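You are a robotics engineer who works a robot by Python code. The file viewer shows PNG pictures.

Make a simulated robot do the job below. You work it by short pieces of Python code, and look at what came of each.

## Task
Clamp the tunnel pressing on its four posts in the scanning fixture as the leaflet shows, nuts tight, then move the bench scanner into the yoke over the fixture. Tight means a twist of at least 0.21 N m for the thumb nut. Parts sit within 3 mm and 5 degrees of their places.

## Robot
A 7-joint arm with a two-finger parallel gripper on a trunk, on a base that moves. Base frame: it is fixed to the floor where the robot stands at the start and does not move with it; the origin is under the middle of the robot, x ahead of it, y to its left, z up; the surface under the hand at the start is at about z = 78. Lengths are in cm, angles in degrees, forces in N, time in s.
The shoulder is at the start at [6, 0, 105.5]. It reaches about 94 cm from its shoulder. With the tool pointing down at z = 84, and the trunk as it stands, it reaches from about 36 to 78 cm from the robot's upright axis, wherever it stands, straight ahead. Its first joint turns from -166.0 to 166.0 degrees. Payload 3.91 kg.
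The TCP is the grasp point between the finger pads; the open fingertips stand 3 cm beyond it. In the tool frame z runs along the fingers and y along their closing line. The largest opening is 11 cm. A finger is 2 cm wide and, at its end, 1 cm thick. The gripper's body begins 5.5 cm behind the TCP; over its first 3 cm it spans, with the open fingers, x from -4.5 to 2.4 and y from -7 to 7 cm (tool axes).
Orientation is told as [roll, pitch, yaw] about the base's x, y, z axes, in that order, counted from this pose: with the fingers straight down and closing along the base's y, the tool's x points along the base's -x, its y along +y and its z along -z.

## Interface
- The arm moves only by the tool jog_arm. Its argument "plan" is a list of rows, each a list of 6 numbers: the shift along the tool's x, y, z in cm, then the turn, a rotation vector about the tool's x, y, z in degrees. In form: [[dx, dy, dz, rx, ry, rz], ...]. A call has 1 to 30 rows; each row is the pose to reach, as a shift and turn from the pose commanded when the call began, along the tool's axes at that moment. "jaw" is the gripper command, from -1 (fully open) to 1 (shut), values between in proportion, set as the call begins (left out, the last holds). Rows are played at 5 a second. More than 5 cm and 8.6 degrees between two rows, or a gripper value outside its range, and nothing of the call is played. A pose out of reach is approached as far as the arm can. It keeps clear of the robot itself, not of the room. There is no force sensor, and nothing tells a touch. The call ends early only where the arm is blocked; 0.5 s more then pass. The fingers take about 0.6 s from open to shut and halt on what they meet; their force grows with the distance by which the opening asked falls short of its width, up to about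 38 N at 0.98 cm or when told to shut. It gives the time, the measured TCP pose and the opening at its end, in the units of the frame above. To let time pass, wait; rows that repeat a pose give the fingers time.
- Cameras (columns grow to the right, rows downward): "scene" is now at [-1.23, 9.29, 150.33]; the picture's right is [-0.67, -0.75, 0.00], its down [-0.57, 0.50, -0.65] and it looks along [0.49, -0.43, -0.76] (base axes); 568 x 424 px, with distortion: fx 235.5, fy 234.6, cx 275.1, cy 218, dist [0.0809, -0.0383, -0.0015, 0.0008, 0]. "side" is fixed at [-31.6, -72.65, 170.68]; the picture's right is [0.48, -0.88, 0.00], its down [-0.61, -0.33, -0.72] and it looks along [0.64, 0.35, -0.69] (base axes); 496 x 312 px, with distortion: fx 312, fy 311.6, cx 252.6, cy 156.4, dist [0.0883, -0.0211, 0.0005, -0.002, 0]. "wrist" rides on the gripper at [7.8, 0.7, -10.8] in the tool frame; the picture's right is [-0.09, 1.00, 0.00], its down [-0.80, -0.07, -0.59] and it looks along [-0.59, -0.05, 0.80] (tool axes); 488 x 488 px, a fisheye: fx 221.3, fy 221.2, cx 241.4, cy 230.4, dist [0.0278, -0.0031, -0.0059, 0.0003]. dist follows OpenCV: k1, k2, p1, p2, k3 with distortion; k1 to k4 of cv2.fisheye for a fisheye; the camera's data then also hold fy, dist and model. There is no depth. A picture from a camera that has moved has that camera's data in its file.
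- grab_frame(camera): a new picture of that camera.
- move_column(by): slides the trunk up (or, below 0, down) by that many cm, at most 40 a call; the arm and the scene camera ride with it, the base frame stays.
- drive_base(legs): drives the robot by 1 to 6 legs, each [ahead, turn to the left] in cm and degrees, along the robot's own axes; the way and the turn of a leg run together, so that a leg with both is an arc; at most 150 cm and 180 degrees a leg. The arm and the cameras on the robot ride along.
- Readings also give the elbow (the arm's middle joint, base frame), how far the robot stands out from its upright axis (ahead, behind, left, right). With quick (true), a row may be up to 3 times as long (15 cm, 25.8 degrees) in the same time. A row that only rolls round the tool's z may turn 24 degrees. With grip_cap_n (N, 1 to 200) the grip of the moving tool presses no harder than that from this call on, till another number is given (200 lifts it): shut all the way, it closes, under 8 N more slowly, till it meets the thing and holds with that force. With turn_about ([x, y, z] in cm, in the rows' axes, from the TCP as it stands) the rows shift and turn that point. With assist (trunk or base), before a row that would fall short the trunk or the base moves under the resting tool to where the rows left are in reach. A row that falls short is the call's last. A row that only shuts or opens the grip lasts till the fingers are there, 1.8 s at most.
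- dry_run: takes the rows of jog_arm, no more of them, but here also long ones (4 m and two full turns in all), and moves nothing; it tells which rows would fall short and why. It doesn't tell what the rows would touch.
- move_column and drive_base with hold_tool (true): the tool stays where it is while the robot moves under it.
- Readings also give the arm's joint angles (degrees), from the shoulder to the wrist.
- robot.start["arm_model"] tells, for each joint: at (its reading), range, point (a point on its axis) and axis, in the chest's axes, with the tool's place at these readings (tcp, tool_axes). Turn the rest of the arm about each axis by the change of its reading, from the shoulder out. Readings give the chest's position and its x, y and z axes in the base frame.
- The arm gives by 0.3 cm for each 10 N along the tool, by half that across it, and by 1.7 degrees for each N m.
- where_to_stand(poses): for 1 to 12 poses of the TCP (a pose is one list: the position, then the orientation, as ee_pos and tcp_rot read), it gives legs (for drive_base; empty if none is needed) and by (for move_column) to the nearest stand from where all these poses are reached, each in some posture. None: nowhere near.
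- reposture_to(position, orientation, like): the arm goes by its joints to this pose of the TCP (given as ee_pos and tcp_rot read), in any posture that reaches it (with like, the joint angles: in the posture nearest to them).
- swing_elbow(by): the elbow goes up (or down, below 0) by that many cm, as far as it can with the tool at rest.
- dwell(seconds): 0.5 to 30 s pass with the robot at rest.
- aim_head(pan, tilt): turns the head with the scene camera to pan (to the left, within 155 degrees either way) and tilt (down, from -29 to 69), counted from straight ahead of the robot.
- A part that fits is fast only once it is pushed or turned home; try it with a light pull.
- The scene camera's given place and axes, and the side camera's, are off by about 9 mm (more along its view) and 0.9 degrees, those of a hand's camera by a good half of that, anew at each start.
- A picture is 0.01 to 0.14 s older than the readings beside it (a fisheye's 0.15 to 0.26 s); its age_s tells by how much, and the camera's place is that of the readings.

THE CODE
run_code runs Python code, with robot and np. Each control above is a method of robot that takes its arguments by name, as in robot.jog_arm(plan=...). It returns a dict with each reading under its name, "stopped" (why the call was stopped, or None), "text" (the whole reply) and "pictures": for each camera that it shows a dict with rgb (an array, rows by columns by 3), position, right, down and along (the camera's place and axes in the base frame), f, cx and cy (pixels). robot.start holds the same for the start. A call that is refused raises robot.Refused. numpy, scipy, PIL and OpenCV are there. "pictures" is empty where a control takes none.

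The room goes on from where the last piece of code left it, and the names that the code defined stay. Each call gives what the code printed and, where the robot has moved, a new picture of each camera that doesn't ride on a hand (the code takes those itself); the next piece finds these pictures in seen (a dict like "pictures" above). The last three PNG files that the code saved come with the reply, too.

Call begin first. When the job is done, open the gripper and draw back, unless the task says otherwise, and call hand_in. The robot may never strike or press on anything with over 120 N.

Request:
begin()

```text
The code runs in /workdir/runs/start0.
clock: 0.0
ee_pos: [48.51, -4.12, 123.12]
tcp_rot: [0.1, -0.1, 0.0]
opening: 10.98
joint angles: [9.2, 5.6, 4.0, 89.3, -0.4, 85.0, -5.1]
elbow: [13.54, -1.03, 142.95]
trunk travel left (down, up): [-50.0, 11.0]
robot x, y, heading: [-0.12, 0.11, 0.0]
stands out: [53.0, 25.0, 25.8, 25.8]
chest position: [-0.02, -0.02, 105.43]
chest axes: [[1.0, 0.0, 0.0], [0.0, 1.0, -0.0001], [0.0, 0.0001, 1.0]]
head pan, tilt: [-41.7, 49.3]
at 0 s; pictures: scene, side
```

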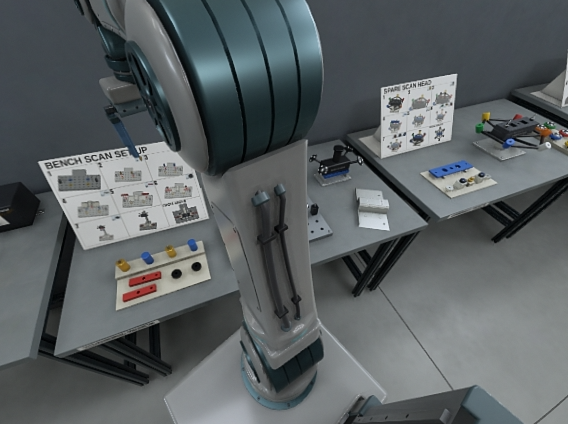

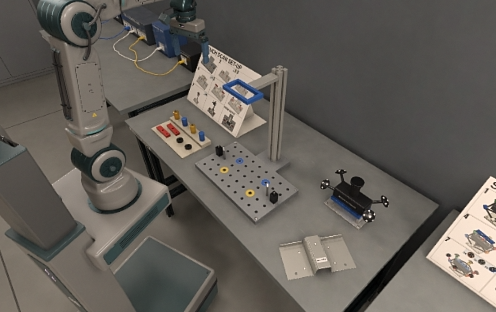

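```python
import cv2, json
from PIL import Image
s=robot.start
for k,v in s.items():
    if k not in('pictures',): print(k, v)
r=robot.grab_frame(camera='wrist')
print(r['text'])
p=r['pictures']['wrist']
print({k:v for k,v in p.items() if k!='rgb'})
def sv(img,name,sc=2):
    im=Image.fromarray(img); im=im.resize((int(im.width*sc),int(im.height*sc)),Image.LANCZOS); im.save(name)
sv(p['rgb'],'w.png')
sv(s['pictures']['side']['rgb'],'side.png',3)
sv(s['pictures']['scene']['rgb'],'scene.png',3)
```

```text
stopped None
text clock: 0.0
ee_pos: [48.51, -4.12, 123.12]
tcp_rot: [0.1, -0.1, 0.0]
opening: 10.98
joint angles: [9.2, 5.6, 4.0, 89.3, -0.4, 85.0, -5.1]
elbow: [13.54, -1.03, 142.95]
trunk travel left (down, up): [-50.0, 11.0]
robot x, y, heading: [-0.12, 0.11, 0.0]
stands out: [53.0, 25.0, 25.8, 25.8]
chest position: [-0.02, -0.02, 105.43]
chest axes: [[1.0, 0.0, 0.0], [0.0, 1.0, -0.0001], [0.0, 0.0001, 1.0]]
head pan, tilt: [-41.7, 49.3]
clock 0.0
ee_pos [48.51, -4.12, 123.12]
tcp_rot [0.1, -0.1, 0.0]
opening 10.98
joint angles [9.2, 5.6, 4.0, 89.3, -0.4, 85.0, -5.1]
elbow [13.54, -1.03, 142.95]
trunk travel left (down, up) [-50.0, 11.0]
robot x, y, heading [-0.12, 0.11, 0.0]
stands out [53.0, 25.0, 25.8, 25.8]
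chest position [-0.02, -0.02, 105.43]
chest axes [[1.0, 0.0, 0.0], [0.0, 1.0, -0.0001], [0.0, 0.0001, 1.0]]
head pan, tilt [-41.7, 49.3]
arm_model {'at': [9.18, 5.63, 4.04, 89.34, -0.4, 85.05, -5.12], 'range': [[-164.0, 164.0], [-84.0, 118.0], [-147.0, 147.0], [2.0, 147.0], [-164.0, 164.0], [-115.0, 115.0], [-172.0, 172.0]], 'point': [[6.0, -0.01, -15.99], [6.0, -0.01, 0.01], [7.1, -0.19, 11.35], [13.42, -0.94, 37.45], [24.86, -1.99, 40.25], [48.48, -4.11, 38.2], [48.48, -4.11, 31.2]], 'axis': [[0.0, 0.0001, -1.0], [0.1596, 0.9872, 0.0001], [0.0968, -0.0157, 0.9952], [0.09, 0.9959, 0.007], [0.9923, -0.089, -0.0864], [0.0894, 0.996, 0.0001], [0.0, 0.0001, -1.0]], 'slides': [False, False, False, False, False, False, False], 'tcp': [48.47, -4.11, 17.7], 'tool_axes': [[-1.0, 0.0001, 0.0], [0.0001, 1.0, 0.0001], [0.0, 0.0001, -1.0]]}
taken
{'position': array([ 40.65,  -3.25, 133.9 ]), 'right': array([0.0887, 0.996 , 0.001 ]), 'down': array([ 0.8002, -0.0719,  0.5954]), 'along': array([ 0.5931, -0.052 , -0.8035]), 'f': 221.3, 'cx': 241.4, 'cy': 230.4, 'fy': 221.2, 'dist': array([ 0.0278, -0.0031, -0.0059,  0.0003]), 'model': 'fisheye', 'age_s': 0.184}
at 0 s; pictures: w.png, side.png, scene.png
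```

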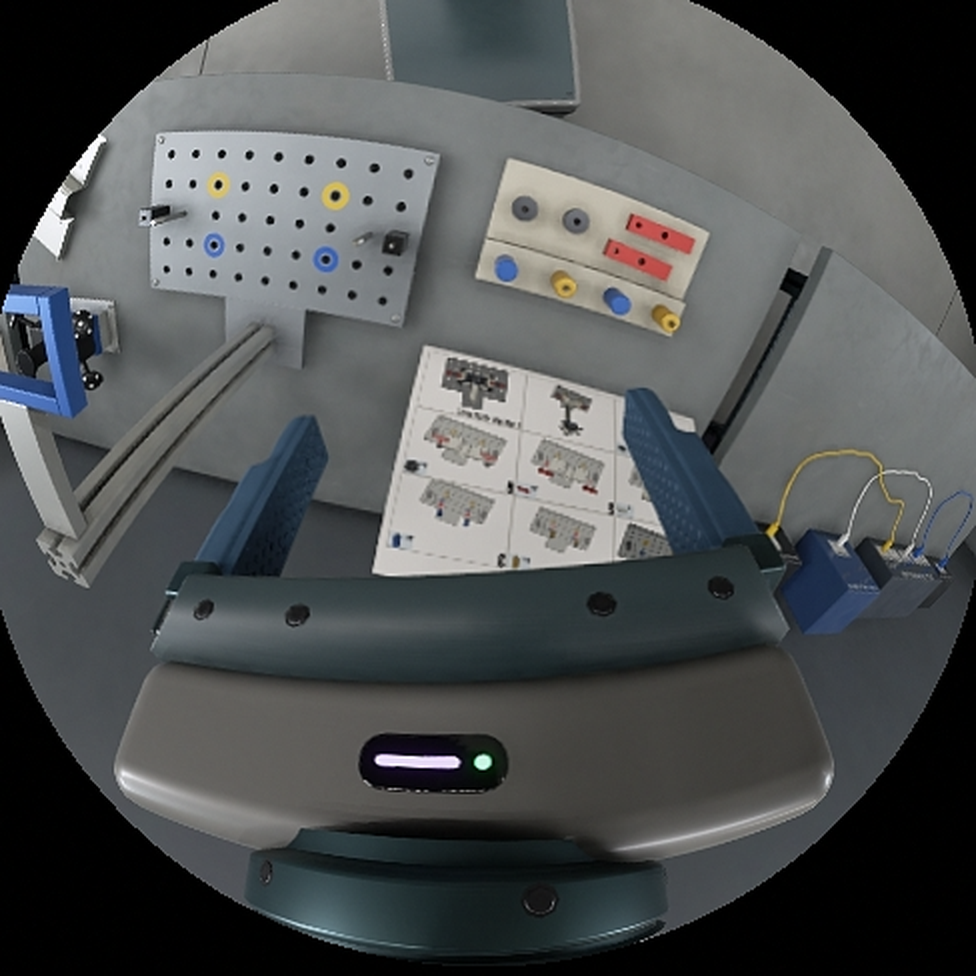

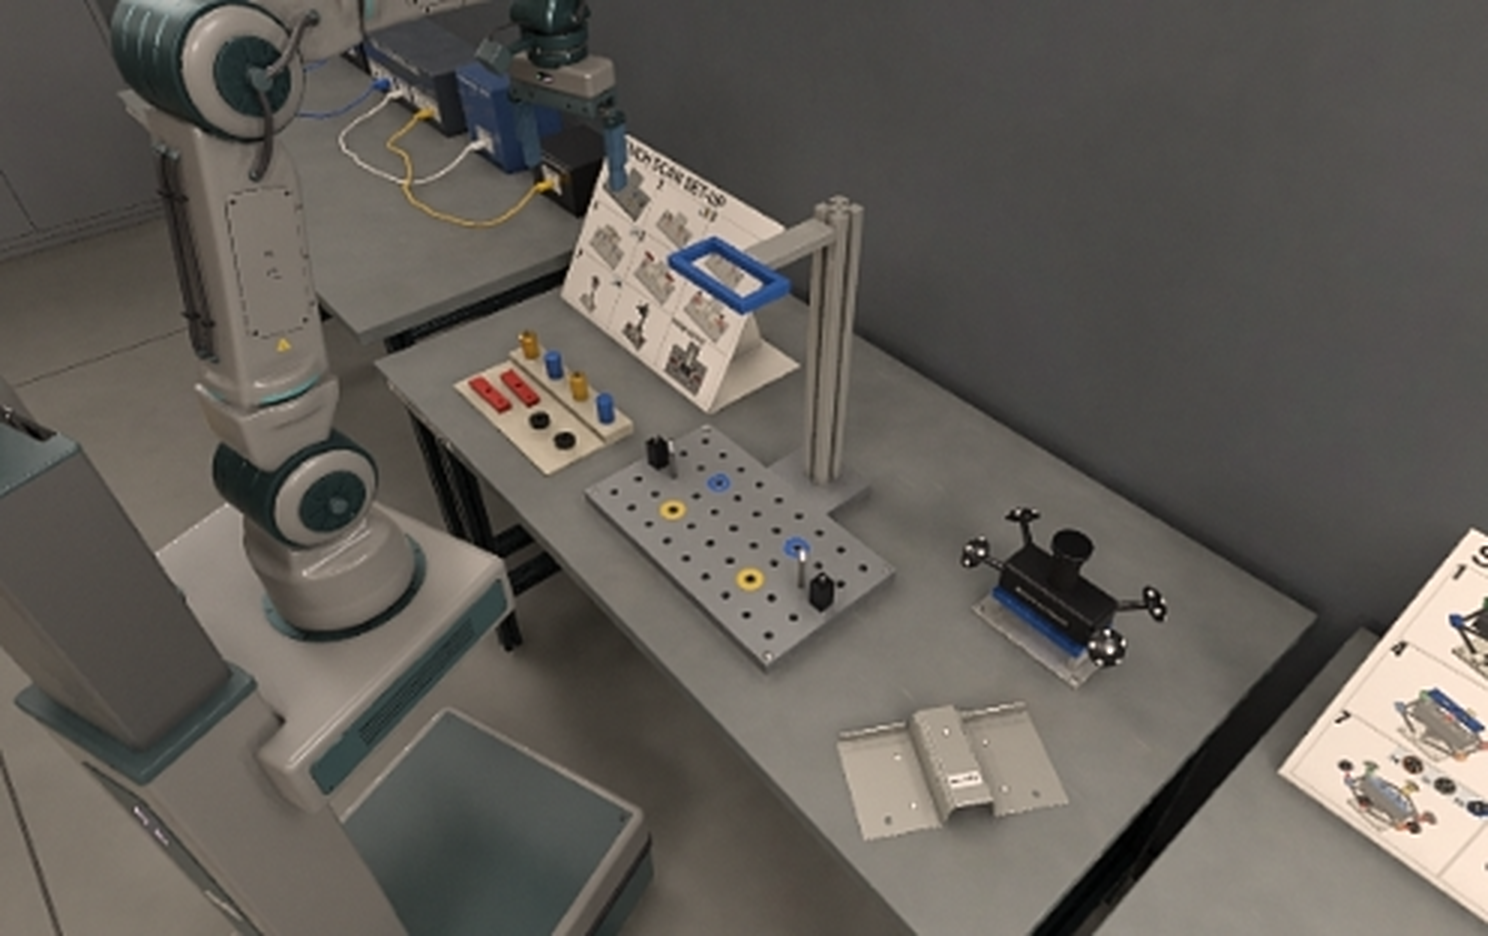

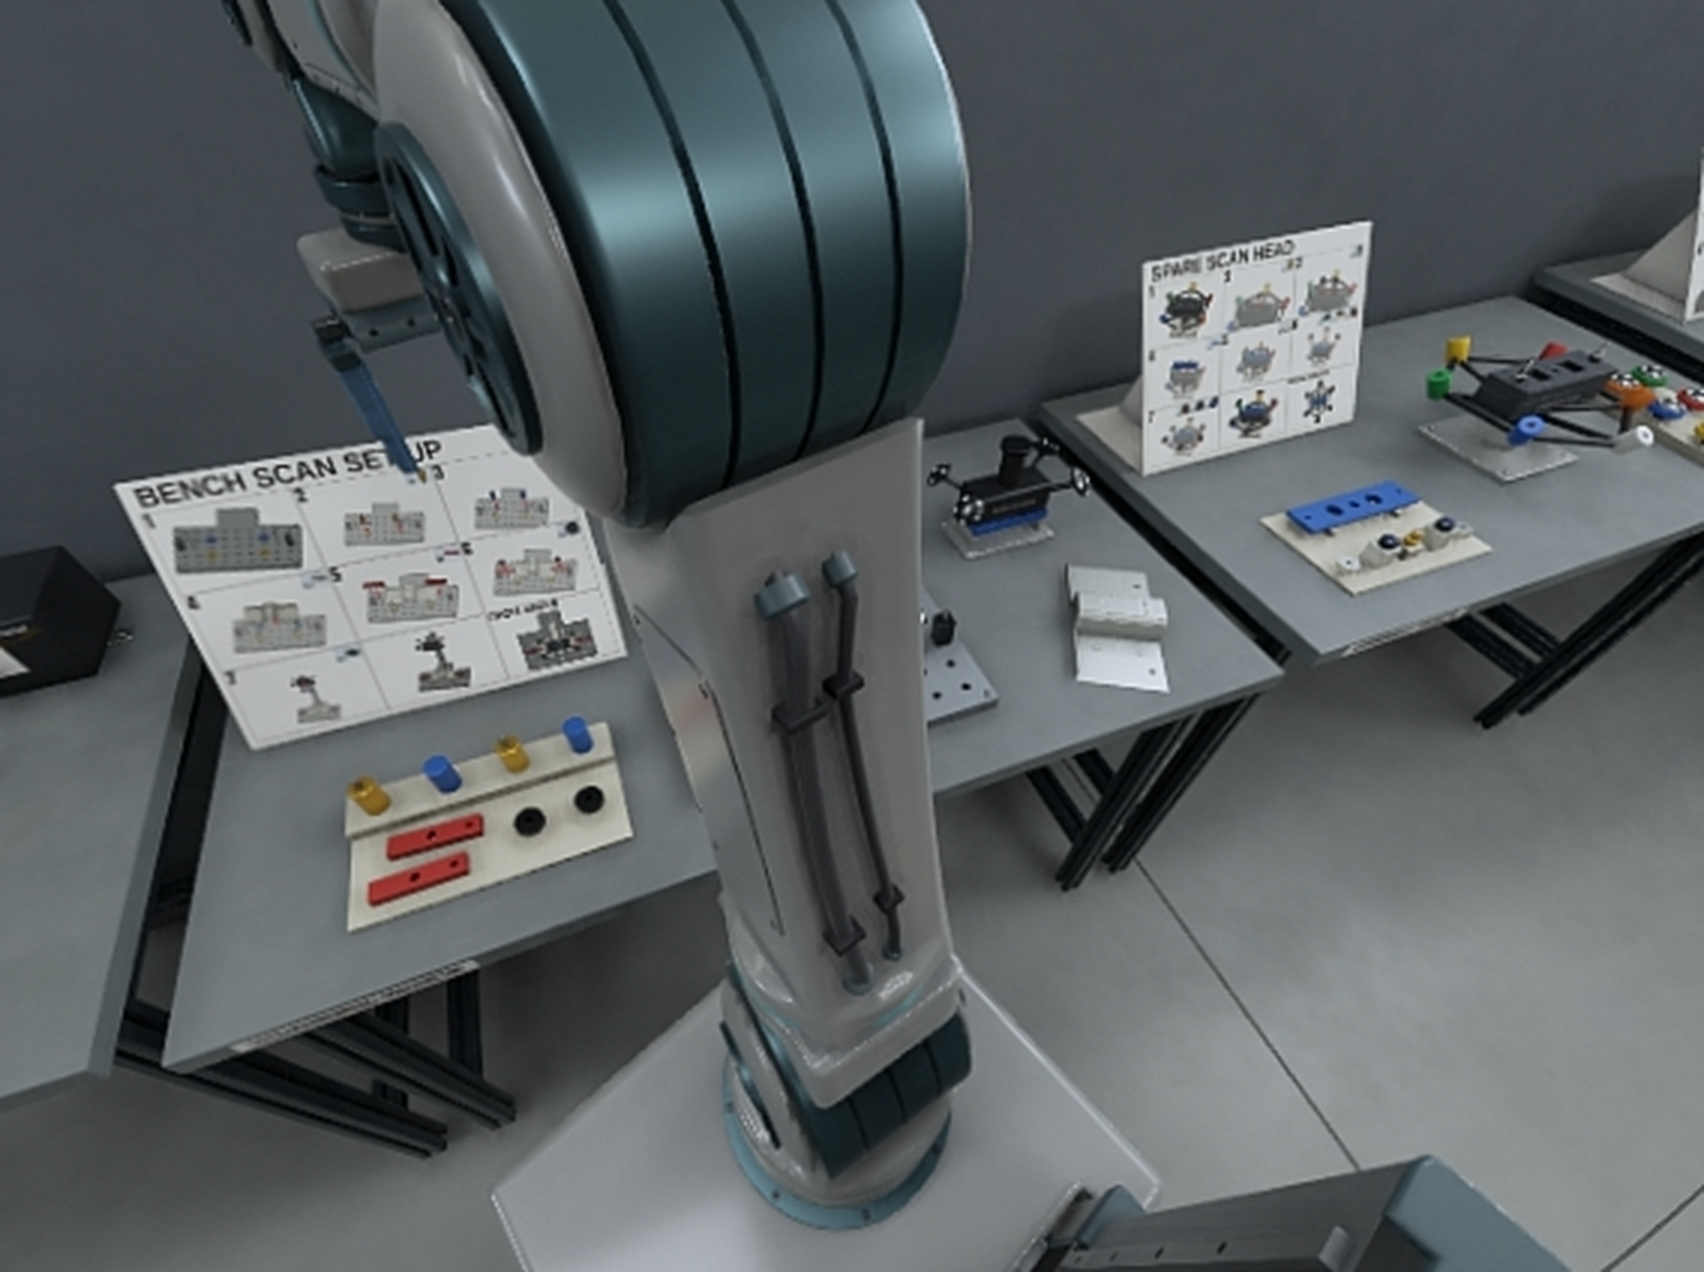

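```python
from scipy.spatial.transform import Rotation as Rot
import time
np.set_printoptions(precision=2,suppress=True,linewidth=150)
R0=np.diag([-1.,1,-1])
def rpy2R(rpy): return Rot.from_euler('xyz',rpy,degrees=True).as_matrix()@R0
def R2rpy(R): return Rot.from_matrix(R@R0.T).as_euler('xyz',degrees=True)
def camR(p): return np.stack([p['right'],p['down'],p['along']],1)
def ray_cam(p,uv):
    uv=np.atleast_2d(np.array(uv,float))
    K=np.array([[p['f'],0,p['cx']],[0,p.get('fy',p['f']),p['cy']],[0,0,1]])
    if p.get('model')=='fisheye':
        x=(uv[:,0]-K[0,2])/K[0,0]; y=(uv[:,1]-K[1,2])/K[1,1]
        td=np.hypot(x,y); th=td.copy(); k=p['dist']
        for i in range(20):
            f=th*(1+k[0]*th**2+k[1]*th**4+k[2]*th**6+k[3]*th**8)-td
            df=1+3*k[0]*th**2+5*k[1]*th**4+7*k[2]*th**6+9*k[3]*th**8
            th=th-f/df
        s=np.sin(th)/np.maximum(td,1e-9)
        return np.stack([x*s,y*s,np.cos(th)],1)
    else:
        n=cv2.undistortPoints(uv.reshape(-1,1,2),K,np.array(p['dist'])).reshape(-1,2)
        d=np.c_[n,np.ones(len(n))]; return d/np.linalg.norm(d,axis=1,keepdims=True)
def rays(p,uv): return ray_cam(p,uv)@camR(p).T
def onz(p,uv,z):
    d=rays(p,uv); o=np.array(p['position']); t=(z-o[2])/d[:,2]; return o+d*t[:,None]
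def proj(p,X):
    X=np.atleast_2d(np.array(X,float)); c=(X-p['position'])@camR(p)
    fx=p['f'];fy=p.get('fy',fx);k=p['dist']
    if p.get('model')=='fisheye':
        r=np.hypot(c[:,0],c[:,1]); th=np.arctan2(r,c[:,2])
        td=th*(1+k[0]*th**2+k[1]*th**4+k[2]*th**6+k[3]*th**8)
        s=td/np.maximum(r,1e-9)
        return np.stack([fx*c[:,0]*s+p['cx'],fy*c[:,1]*s+p['cy']],1)
    K=np.array([[fx,0,p['cx']],[0,fy,p['cy']],[0,0,1]])
    return cv2.projectPoints(c.reshape(-1,1,3),np.zeros(3),np.zeros(3),K,np.array(k))[0].reshape(-1,2)
def tri(ps,uvs):
    A=np.zeros((3,3));b=np.zeros(3)
    for p,uv in zip(ps,uvs):
        d=rays(p,uv)[0];M=np.eye(3)-np.outer(d,d);A+=M;b+=M@p['position']
    X=np.linalg.solve(A,b)
    return X,[float(np.linalg.norm(proj(p,X)[0]-uv)) for p,uv in zip(ps,uvs)]
w0=p; side0=s['pictures']['side']; sc0=s['pictures']['scene']
print({k:v for k,v in side0.items() if k!='rgb'})
def T(a,b): 
    X,e=tri([w0,side0],[np.array(a)/2,np.array(b)/3]); return X,e
for n,a,b in [('yel L',(335,195),(673,510)),('yel R',(218,184),(750,579)),('blue L',(325,259),(719,483)),('blue R',(214,244),(797,547)),
 ('nut1',(524,207),(565,439)),('nut2',(575,219),(539,420)),('leaflet corner',(423,346),(711,411)),('post top',(62,560),(839,207)),('yoke',(72,412),(713,240)),('yoke2',(60,290),(669,260))]:
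    print(n,T(a,b))
print(onz(side0,np.array([[838,737],[866,838],[1069,803],[1025,703],[1076,685],[975,608],[375,363],[1316,613],[562,298]])/3,78))
print(tri([sc0,side0],[np.array([117,486])/3,np.array([611,128])/3]))
print(tri([sc0,side0],[np.array([1014,441])/3,np.array([1072,543])/3]))
```

```text
{'position': array([-31.6 , -72.65, 170.68]), 'right': array([ 0.48, -0.88,  0.  ]), 'down': array([-0.61, -0.33, -0.72]), 'along': array([ 0.64,  0.35, -0.69]), 'f': 312.0, 'cx': 252.6, 'cy': 156.4, 'fy': 311.6, 'dist': array([ 0.09, -0.02,  0.  , -0.  ,  0.  ]), 'model': 'radial', 'age_s': 0.041}
yel L (array([ 40.24, -20.64,  79.26]), [0.6292768141171589, 0.38813544625351193])
yel R (array([ 34.67, -35.75,  79.46]), [1.1435123073774813, 0.7761627791503686])
blue L (array([ 47.89, -23.44,  79.18]), [0.9368779532796467, 0.5719722862023663])
blue R (array([ 42.3 , -38.48,  79.44]), [1.0218350062595483, 0.6937536401991048])
nut1 (array([44.86,  1.18, 79.07]), [0.5323681037332652, 0.27873595675390406])
nut2 (array([46.56,  7.22, 78.98]), [0.4518156645060817, 0.23372625418048518])
leaflet corner (array([ 62.25, -13.3 ,  77.44]), [0.12591475902779645, 0.06455788403633812])
post top (array([ 56.45, -35.06, 120.26]), [2.450755023412814, 1.1664825653649393])
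yoke (array([ 46.17, -25.13, 118.76]), [4.746358263604177, 1.5773900275919244])
yoke2 (array([ 40.35, -22.95, 118.37]), [1.2879047404296, 0.396876439384633])
[[ 20.56 -54.29  78.  ]
 [ 11.77 -61.46  78.  ]
 [ 25.32 -78.22  78.  ]
 [ 34.63 -70.91  78.  ]
 [ 39.76 -75.27  78.  ]
 [ 44.78 -61.64  78.  ]
 [ 46.2   39.37  78.  ]
 [ 63.96 -97.48  78.  ]
 [ 75.74  25.01  78.  ]]
(array([ 91.48,  21.85, 104.15]), [4.290888640720015, 2.2844433317963984])
(array([ 47.06, -69.78,  92.85]), [1.2461515325397463, 1.5672375141154198])
at 0 s; pictures: none, as the robot has not moved
```

```python
class S: pass
st=S(); st.p=np.array(s['ee_pos'],float); st.R=rpy2R([0,0,0]); st.last=s
def meas(r=None):
    r=r or st.last
    return np.array(r['ee_pos'],float), rpy2R(r['tcp_rot'])
def sync(r=None):
    if r is not None: st.last=r
    st.p,st.R=meas()
def brief(r):
    print('t',r['clock'],'pos',r['ee_pos'],'rot',r['tcp_rot'],'open',r['opening'],'q',r['joint angles'],'stop',r['stopped'])
def rows_for(wps,step=4.0,astep=7.0,p0=None,Ra=None):
    p0=st.p if p0 is None else p0; Ra=st.R if Ra is None else Ra
    out=[];pp,RR=p0,Ra
    for (p1,R1) in wps:
        p1=np.array(p1,float)
        rv=Rot.from_matrix(RR.T@R1).as_rotvec()
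        n=max(1,int(np.ceil(max(np.linalg.norm(p1-pp)/step,np.degrees(np.linalg.norm(rv))/astep)-1e-6)))
        for i in range(1,n+1):
            out.append((pp+(p1-pp)*i/n, RR@Rot.from_rotvec(rv*i/n).as_matrix()))
        pp,RR=p1,R1
    return out
def rel(poses):
    return [list(map(float,np.r_[st.R.T@(p-st.p),np.degrees(Rot.from_matrix(st.R.T@R).as_rotvec())])) for p,R in poses]
def path(wps,step=4.0,astep=7.0,quiet=False,hold=0,**kw):
    poses=rows_for(wps,step,astep)
    poses+= [poses[-1]]*hold
    while poses:
        ch,poses=poses[:30],poses[30:]
        r=robot.jog_arm(plan=rel(ch),**kw); st.last=r
        st.p,st.R=ch[-1]
        if r['stopped']:
            print('STOPPED',r['text']); sync(r); break
    if not quiet: brief(r)
    return r
def move(p=None,R=None,**kw):
    return path([(st.p if p is None else p, st.R if R is None else R)],**kw)
def dry(wps):
    r=robot.dry_run(plan=rel([(np.array(p,float),R) for p,R in wps])); print(r['text']); return r
def wrist():
    r=robot.grab_frame(camera='wrist'); p=r['pictures']['wrist']; p=dict(p)
    p['tp'],p['tR']=meas(); return p
def rectify(p,center,xax,yax,w,h,ppc,interp=cv2.INTER_CUBIC):
    # picture of a plane; xax right, yax up (base vectors), w,h in cm
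    W,H=int(w*ppc),int(h*ppc)
    u,v=np.meshgrid((np.arange(W)-W/2)/ppc,-(np.arange(H)-H/2)/ppc)
    X=np.array(center)+u.reshape(-1,1)*np.array(xax)+v.reshape(-1,1)*np.array(yax)
    m=proj(p,X).astype(np.float32).reshape(H,W,2)
    return cv2.remap(p['rgb'],m[...,0],m[...,1],interp)
CAMT=np.array([7.8,0.7,-10.8])
yaw0=-20.2
ex=np.array([np.cos(np.radians(yaw0)),np.sin(np.radians(yaw0)),0]); ey=np.array([-ex[1],ex[0],0]); ez=np.array([0,0,1.])
R=rpy2R([0,-45,yaw0]); print(R)
Lc=np.array([75,4,91.]); n=-ex*np.cos(np.radians(28))+ez*np.sin(np.radians(28))
cam=Lc+n*30
tp=cam-R@CAMT; print(tp)
dry([(tp,R)])
```

```text
[[-0.66  0.35  0.66]
 [ 0.24  0.94 -0.24]
 [-0.71  0.   -0.71]]
[ 62.24   7.95 102.96]
every row is in reach
at 0 s; pictures: scene, side
```

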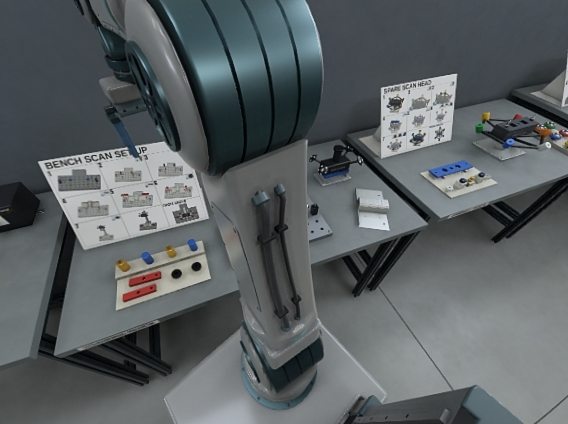

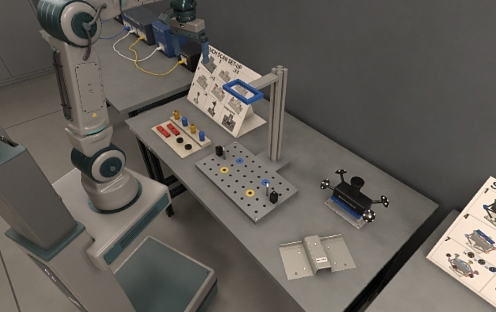

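```python
move([55,8,115],rpy2R([0,-25,yaw0]))
move(tp,R)
L1=wrist()
sv(L1['rgb'][::-1,::-1],'w.png',2.5)
```

```text
t 1.5 pos [55.06, 8.05, 115.07] rot [0.0, -24.8, -20.2] open 10.98 q [-5.8, 7.2, 10.3, 104.0, -20.4, 50.2, 46.5] stop None
t 3.0 pos [62.38, 7.94, 102.78] rot [0.0, -45.0, -20.0] open 10.98 q [-22.5, 21.3, -6.8, 114.1, -74.9, 23.7, 102.6] stop None
at 3 s; pictures: scene, side, w.png
```

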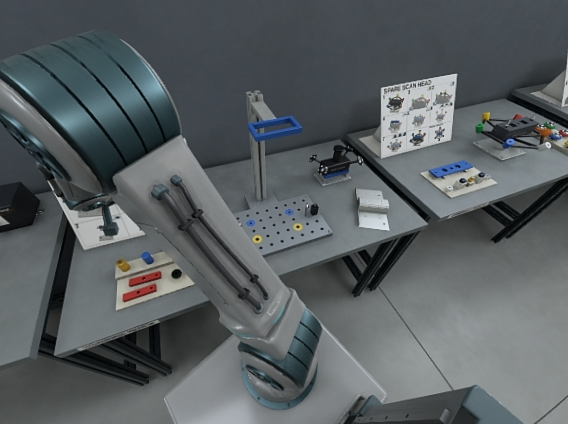

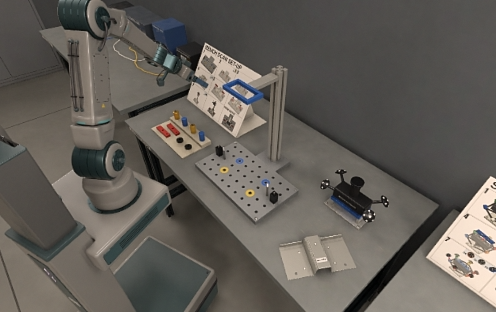

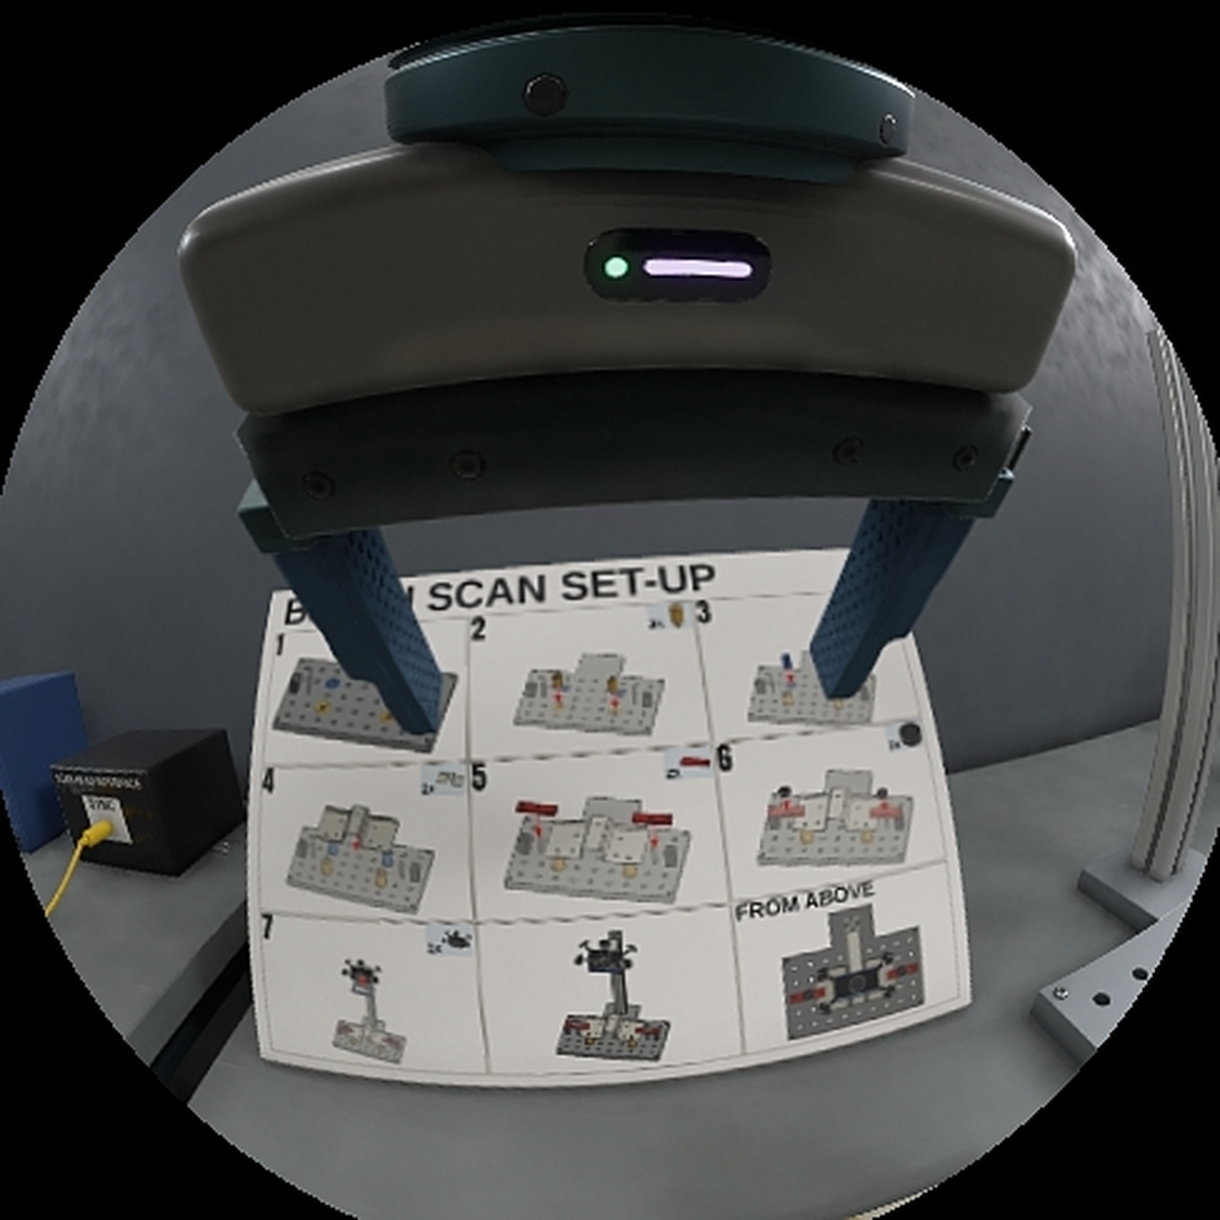

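```python
def fl(uv,sc): return 487-((np.array(uv,float)+0.5)/sc-0.5)
bl=onz(L1,fl((260,1058),2.5),78)[0]; br=onz(L1,fl((972,1003),2.5),78)[0]
print(bl,br)
tl=tri([L1,sc0,side0],[fl((274,592),2.5),np.array([117,486])/3,np.array([611,128])/3]); print(tl)
tl=tri([L1,sc0],[fl((274,592),2.5),np.array([117,486])/3]); print(tl)
print(tri([L1,sc0],[fl((260,1058),2.5),np.array([253,748])/3]))
print(tri([L1,w0],[fl((972,1003),2.5),np.array([423,346])/2]))
lx=(br-bl)/np.linalg.norm(br-bl)
# top-left lies in the plane through bl perpendicular to lx
d=rays(L1,fl((274,592),2.5))[0]; t=((bl-L1['position'])@lx)/(d@lx); print(L1['position']+t*d)
```

```text
[76.55 27.13 78.  ] [ 61.3  -13.71  78.  ]
(array([ 90.78,  21.53, 104.62]), [1.2361643753983065, 4.305590201857179, 2.567219638479156])
(array([ 92.56,  21.94, 104.81]), [0.43697190373132966, 0.3083870129126769])
(array([77.16, 27.4 , 78.51]), [5.2810266435662765, 2.694628524127634])
(array([ 61.36, -13.07,  78.72]), [1.9928810124264653, 1.2621193679329756])
[ 91.35  21.61 104.83]
at 3 s; pictures: none, as the robot has not moved
```

```python
ly=np.array([91.35,21.61,104.83])-bl; ly-=lx*(ly@lx); ly/=np.linalg.norm(ly); ln=np.cross(lx,ly); print(ly,ln)
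Rl=rpy2R([0,-63,yaw0])
def lpose(u,v,d=17.5):
    c=bl+lx*u+ly*v
    return c+ln*d-Rl@CAMT, c
for u,v in [(21.8,23),(35.8,23),(35.8,14.2),(21.8,14.2),(7.8,14.2),(7.8,6),(21.8,6),(35.8,6)]:
    tp,c=lpose(u,v); tip=tp+Rl[:,2]*3
    print(tp,(tip-bl)@ln); dry([(tp,Rl)])
```

```text
[ 0.48 -0.18  0.86] [-0.81  0.3   0.51]
[ 77.84   2.7  108.75] 4.1972214157365855
every row is in reach
[ 72.95 -10.41 108.75] 4.197221415736577
every row is in reach
[ 68.76  -8.85 101.16] 4.197221415736576
every row is in reach
[ 73.66   4.26 101.16] 4.1972214157365855
every row is in reach
[ 78.56  17.38 101.16] 4.1972214157365855
every row is in reach
[74.66 18.83 94.1 ] 4.197221415736577
every row is in reach
[69.76  5.72 94.1 ] 4.197221415736578
every row is in reach
[64.87 -7.4  94.1 ] 4.1972214157365695
every row is in reach
at 3 s; pictures: scene, side
```

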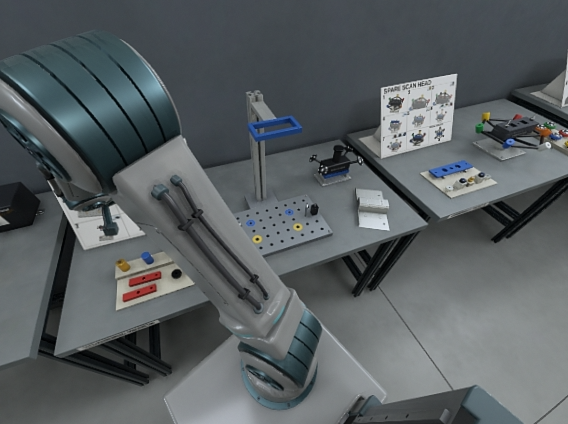

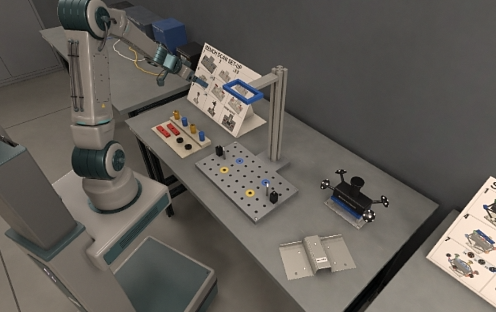

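```python
LP={}
for k,(u,v) in [(2,(21.8,23)),(3,(35.8,23)),(6,(35.8,14.2)),(5,(21.8,14.2)),(4,(7.8,14.2))]:
    tp,c=lpose(u,v); r=move(tp,Rl)
    if r['stopped']: break
    robot.dwell(seconds=0.5)
    p=wrist(); LP[k]=(p,c)
def pan(k,ppc=50): return rectify(LP[k][0],LP[k][1],lx,ly,15,10.5,ppc)
Image.fromarray(np.hstack([pan(2),pan(3)])).save('a.png')
Image.fromarray(np.hstack([pan(4),pan(5)])).save('b.png')
Image.fromarray(pan(6,70)).save('c.png')
```

```text
t 4.4 pos [77.85, 2.69, 108.83] rot [-0.2, -63.0, -20.1] open 10.98 q [-19.8, 34.8, -15.1, 90.5, -94.1, 20.0, 115.5] stop None
t 6.1 pos [72.9, -10.36, 108.9] rot [-0.2, -63.1, -19.8] open 10.98 q [0.3, 27.0, -5.7, 102.9, -133.4, 16.6, 143.7] stop None
t 7.6 pos [68.59, -8.78, 101.1] rot [-0.3, -63.2, -19.9] open 10.98 q [13.9, 30.2, 13.3, 114.7, -144.0, 33.4, 150.7] stop None
t 9.3 pos [73.74, 4.14, 101.31] rot [-0.3, -63.0, -20.0] open 10.98 q [-2.0, 36.7, 13.1, 101.8, -118.7, 38.2, 133.1] stop None
t 11.1 pos [78.6, 17.43, 101.14] rot [-0.3, -63.0, -20.0] open 10.98 q [-13.5, 47.6, 15.7, 80.9, -100.7, 45.6, 115.8] stop None
at 12 s; pictures: scene, side, a.png, b.png, c.png
```

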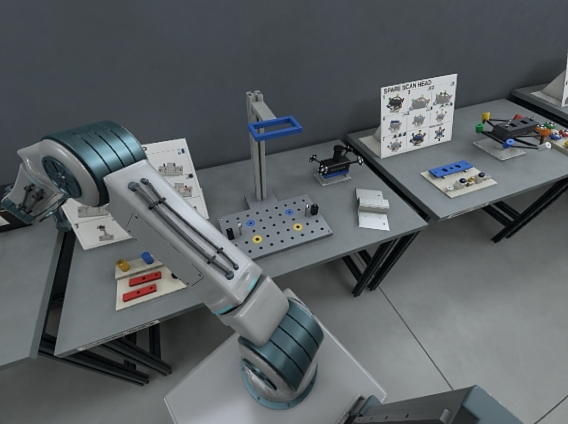

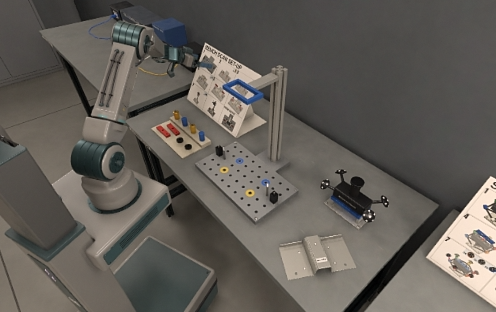

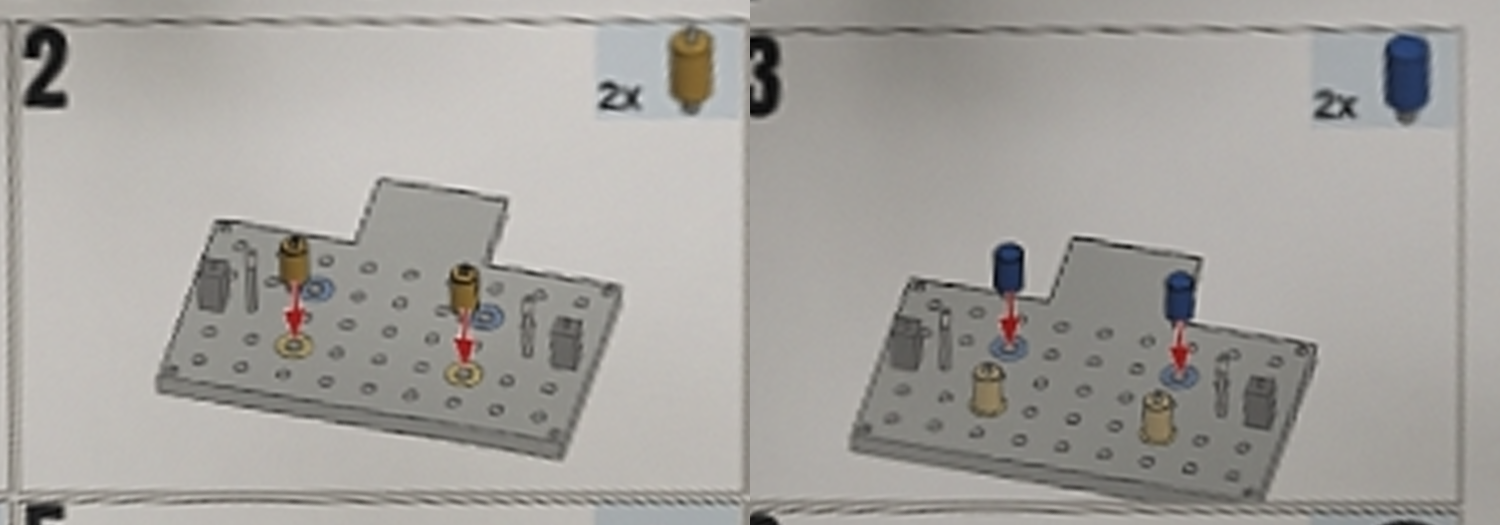

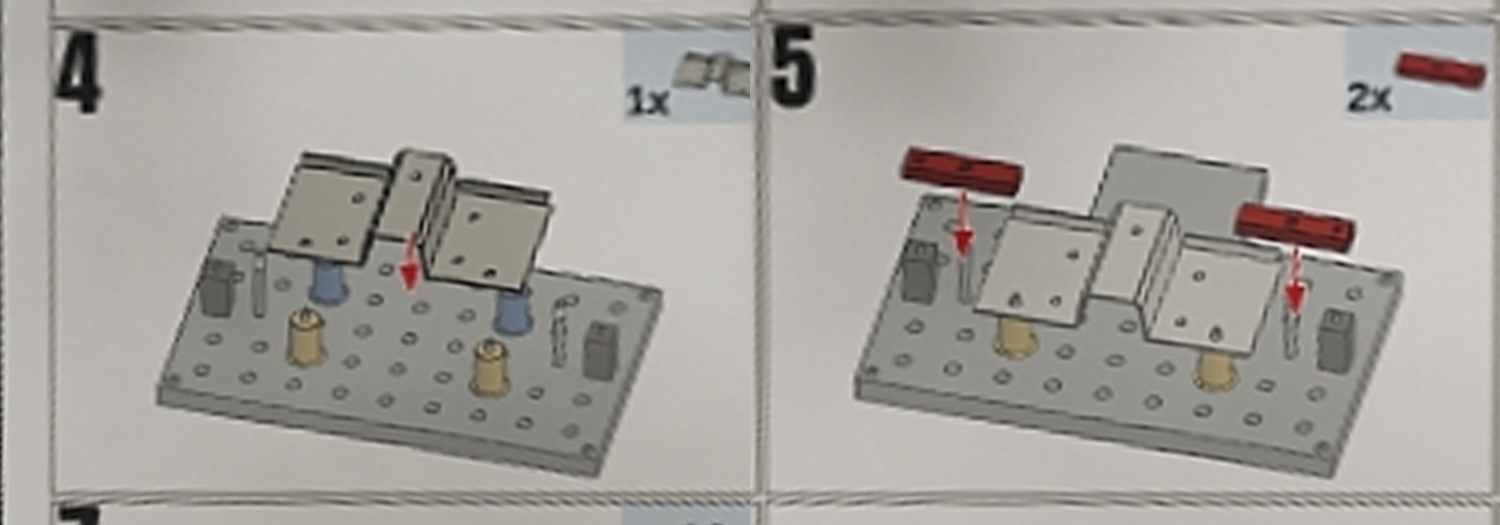

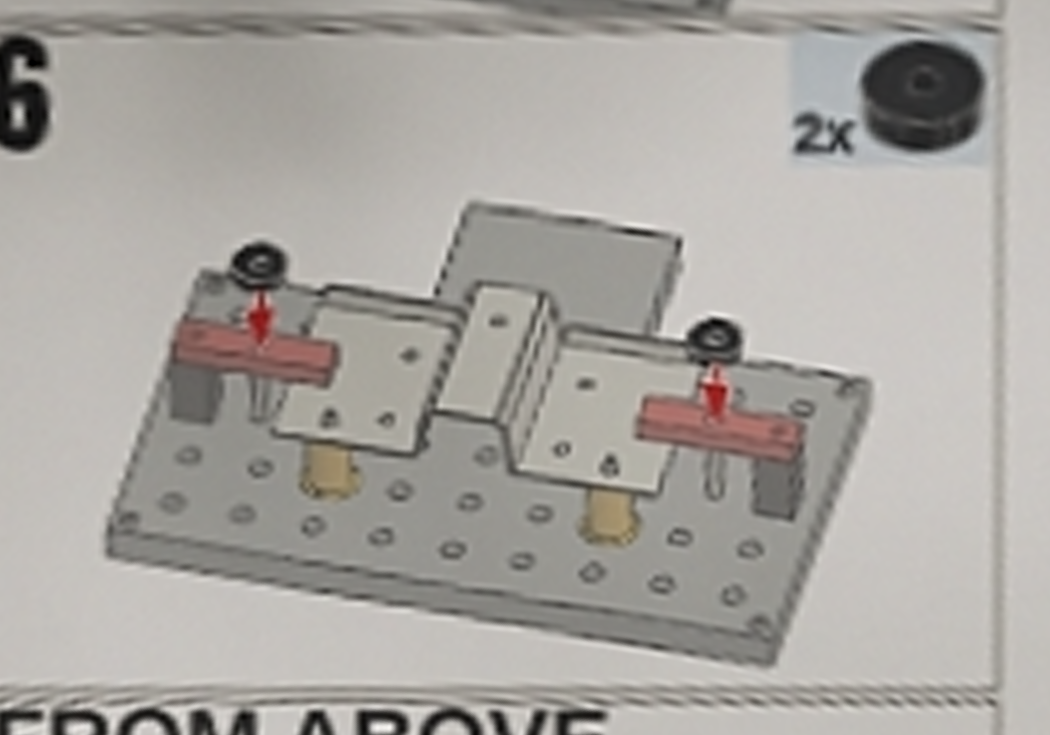

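```python
for k,(u,v) in [(7,(7.8,6.5)),(8,(21.8,6.5)),(9,(35.8,6.5))]:
    tp,c=lpose(u,v); r=move(tp,Rl)
    if r['stopped']: break
    robot.dwell(seconds=0.5)
    p=wrist(); LP[k]=(p,c-ly*1.2)
tp,c=lpose(30,16,24); move(tp,Rl)
Image.fromarray(pan(7,80)).save('a.png')
Image.fromarray(pan(8,80)).save('b.png')
Image.fromarray(pan(9,80)).save('c.png')
```

```text
t 12.5 pos [74.74, 18.83, 94.47] rot [-0.1, -63.2, -20.1] open 10.98 q [-16.6, 50.3, 13.9, 88.8, -109.0, 48.9, 130.3] stop None
t 14.2 pos [69.93, 5.67, 94.44] rot [-0.1, -63.1, -20.1] open 10.98 q [-5.3, 40.7, 11.5, 109.6, -128.6, 45.3, 148.1] stop None
t 15.9 pos [65.17, -7.54, 94.46] rot [-0.2, -63.1, -20.0] open 10.98 q [17.6, 36.4, 19.0, 122.2, -150.4, 46.3, 156.4] stop None
t 17.6 pos [66.34, -1.69, 106.11] rot [-0.2, -63.1, -20.0] open 10.98 q [12.9, 23.4, 22.7, 117.2, -124.8, 36.5, 135.8] stop None
at 18 s; pictures: scene, side, a.png, b.png, c.png
```

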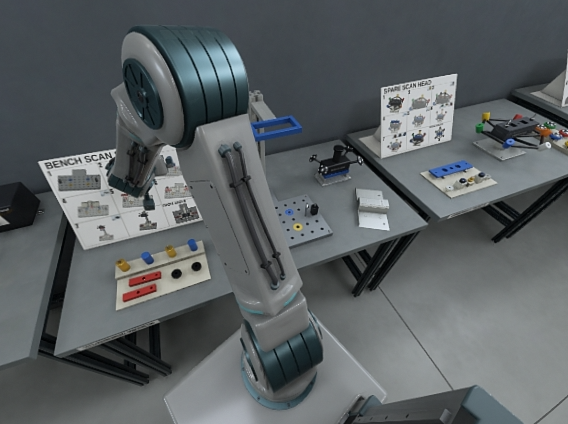

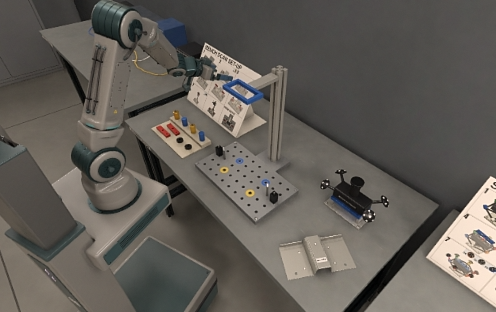

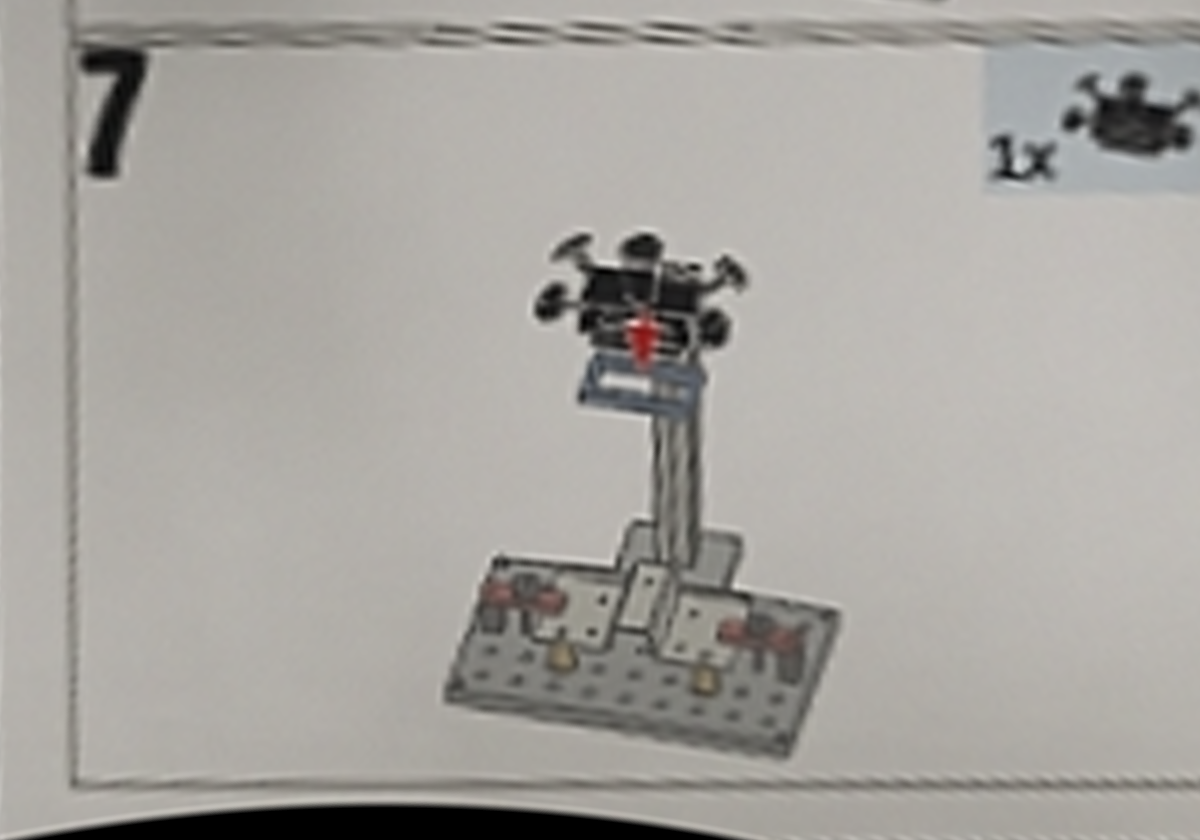

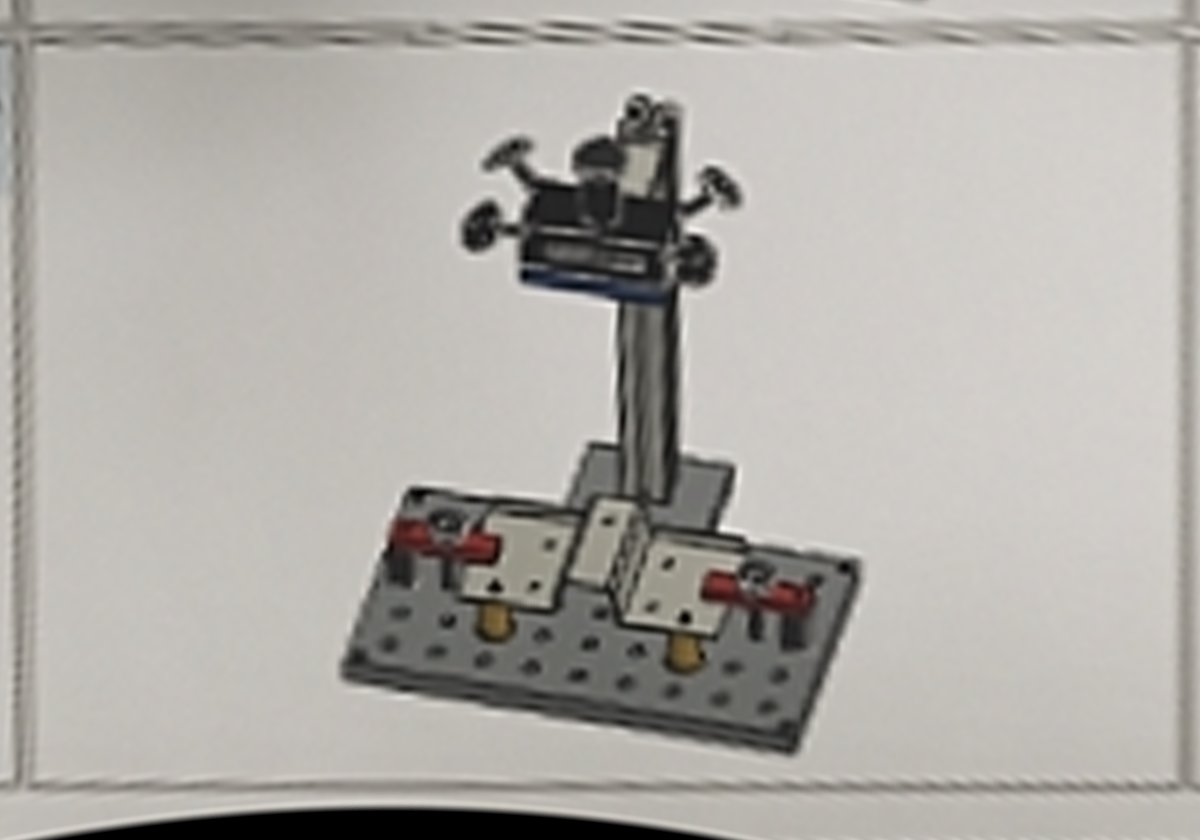

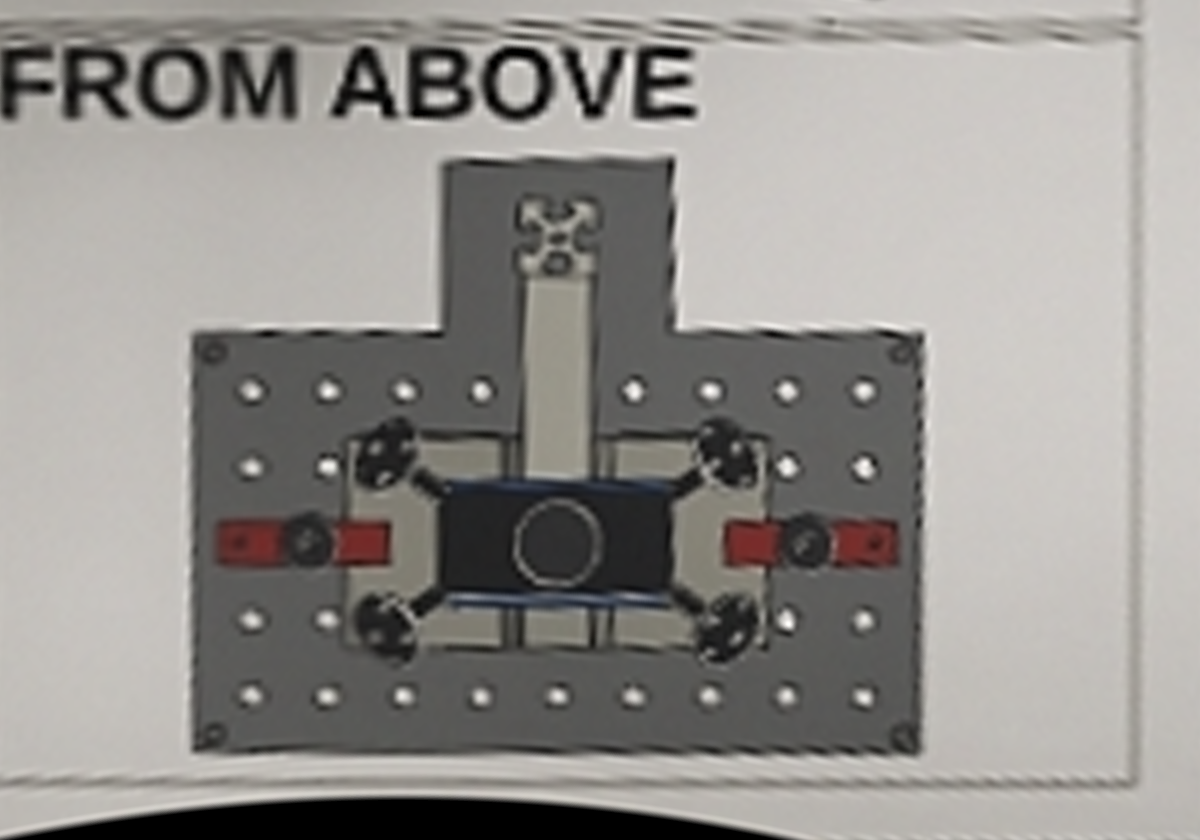

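```python
def B(a,b,z): return ex*a+ey*b+ez*z
def toB(X): X=np.array(X,float); return np.stack([X@ex,X@ey,X@ez],-1)
Rd=rpy2R([0,0,yaw0])
move([56,6,106],rpy2R([0,-35,yaw0]))
move(B(49,26,100),Rd)
robot.dwell(seconds=0.5)
T1=wrist()
sv(T1['rgb'][::-1,::-1],'w.png',2.5)
def top(p,a,b,z,w,h,ppc): return rectify(p,B(a,b,z),-ey,ex,w,h,ppc)
Image.fromarray(top(T1,45,27,78.5,36,24,40)).save('a.png')
```

```text
t 18.8 pos [56.1, 6.05, 106.12] rot [0.0, -35.2, -20.2] open 10.98 q [12.2, 12.1, 30.0, 118.7, -54.3, 32.3, 78.5] stop None
t 20.2 pos [54.92, 7.46, 100.06] rot [0.1, 0.1, -20.3] open 10.98 q [22.4, 29.9, 41.1, 102.4, -23.0, 56.3, 48.2] stop None
at 21 s; pictures: scene, side, w.png, a.png
```

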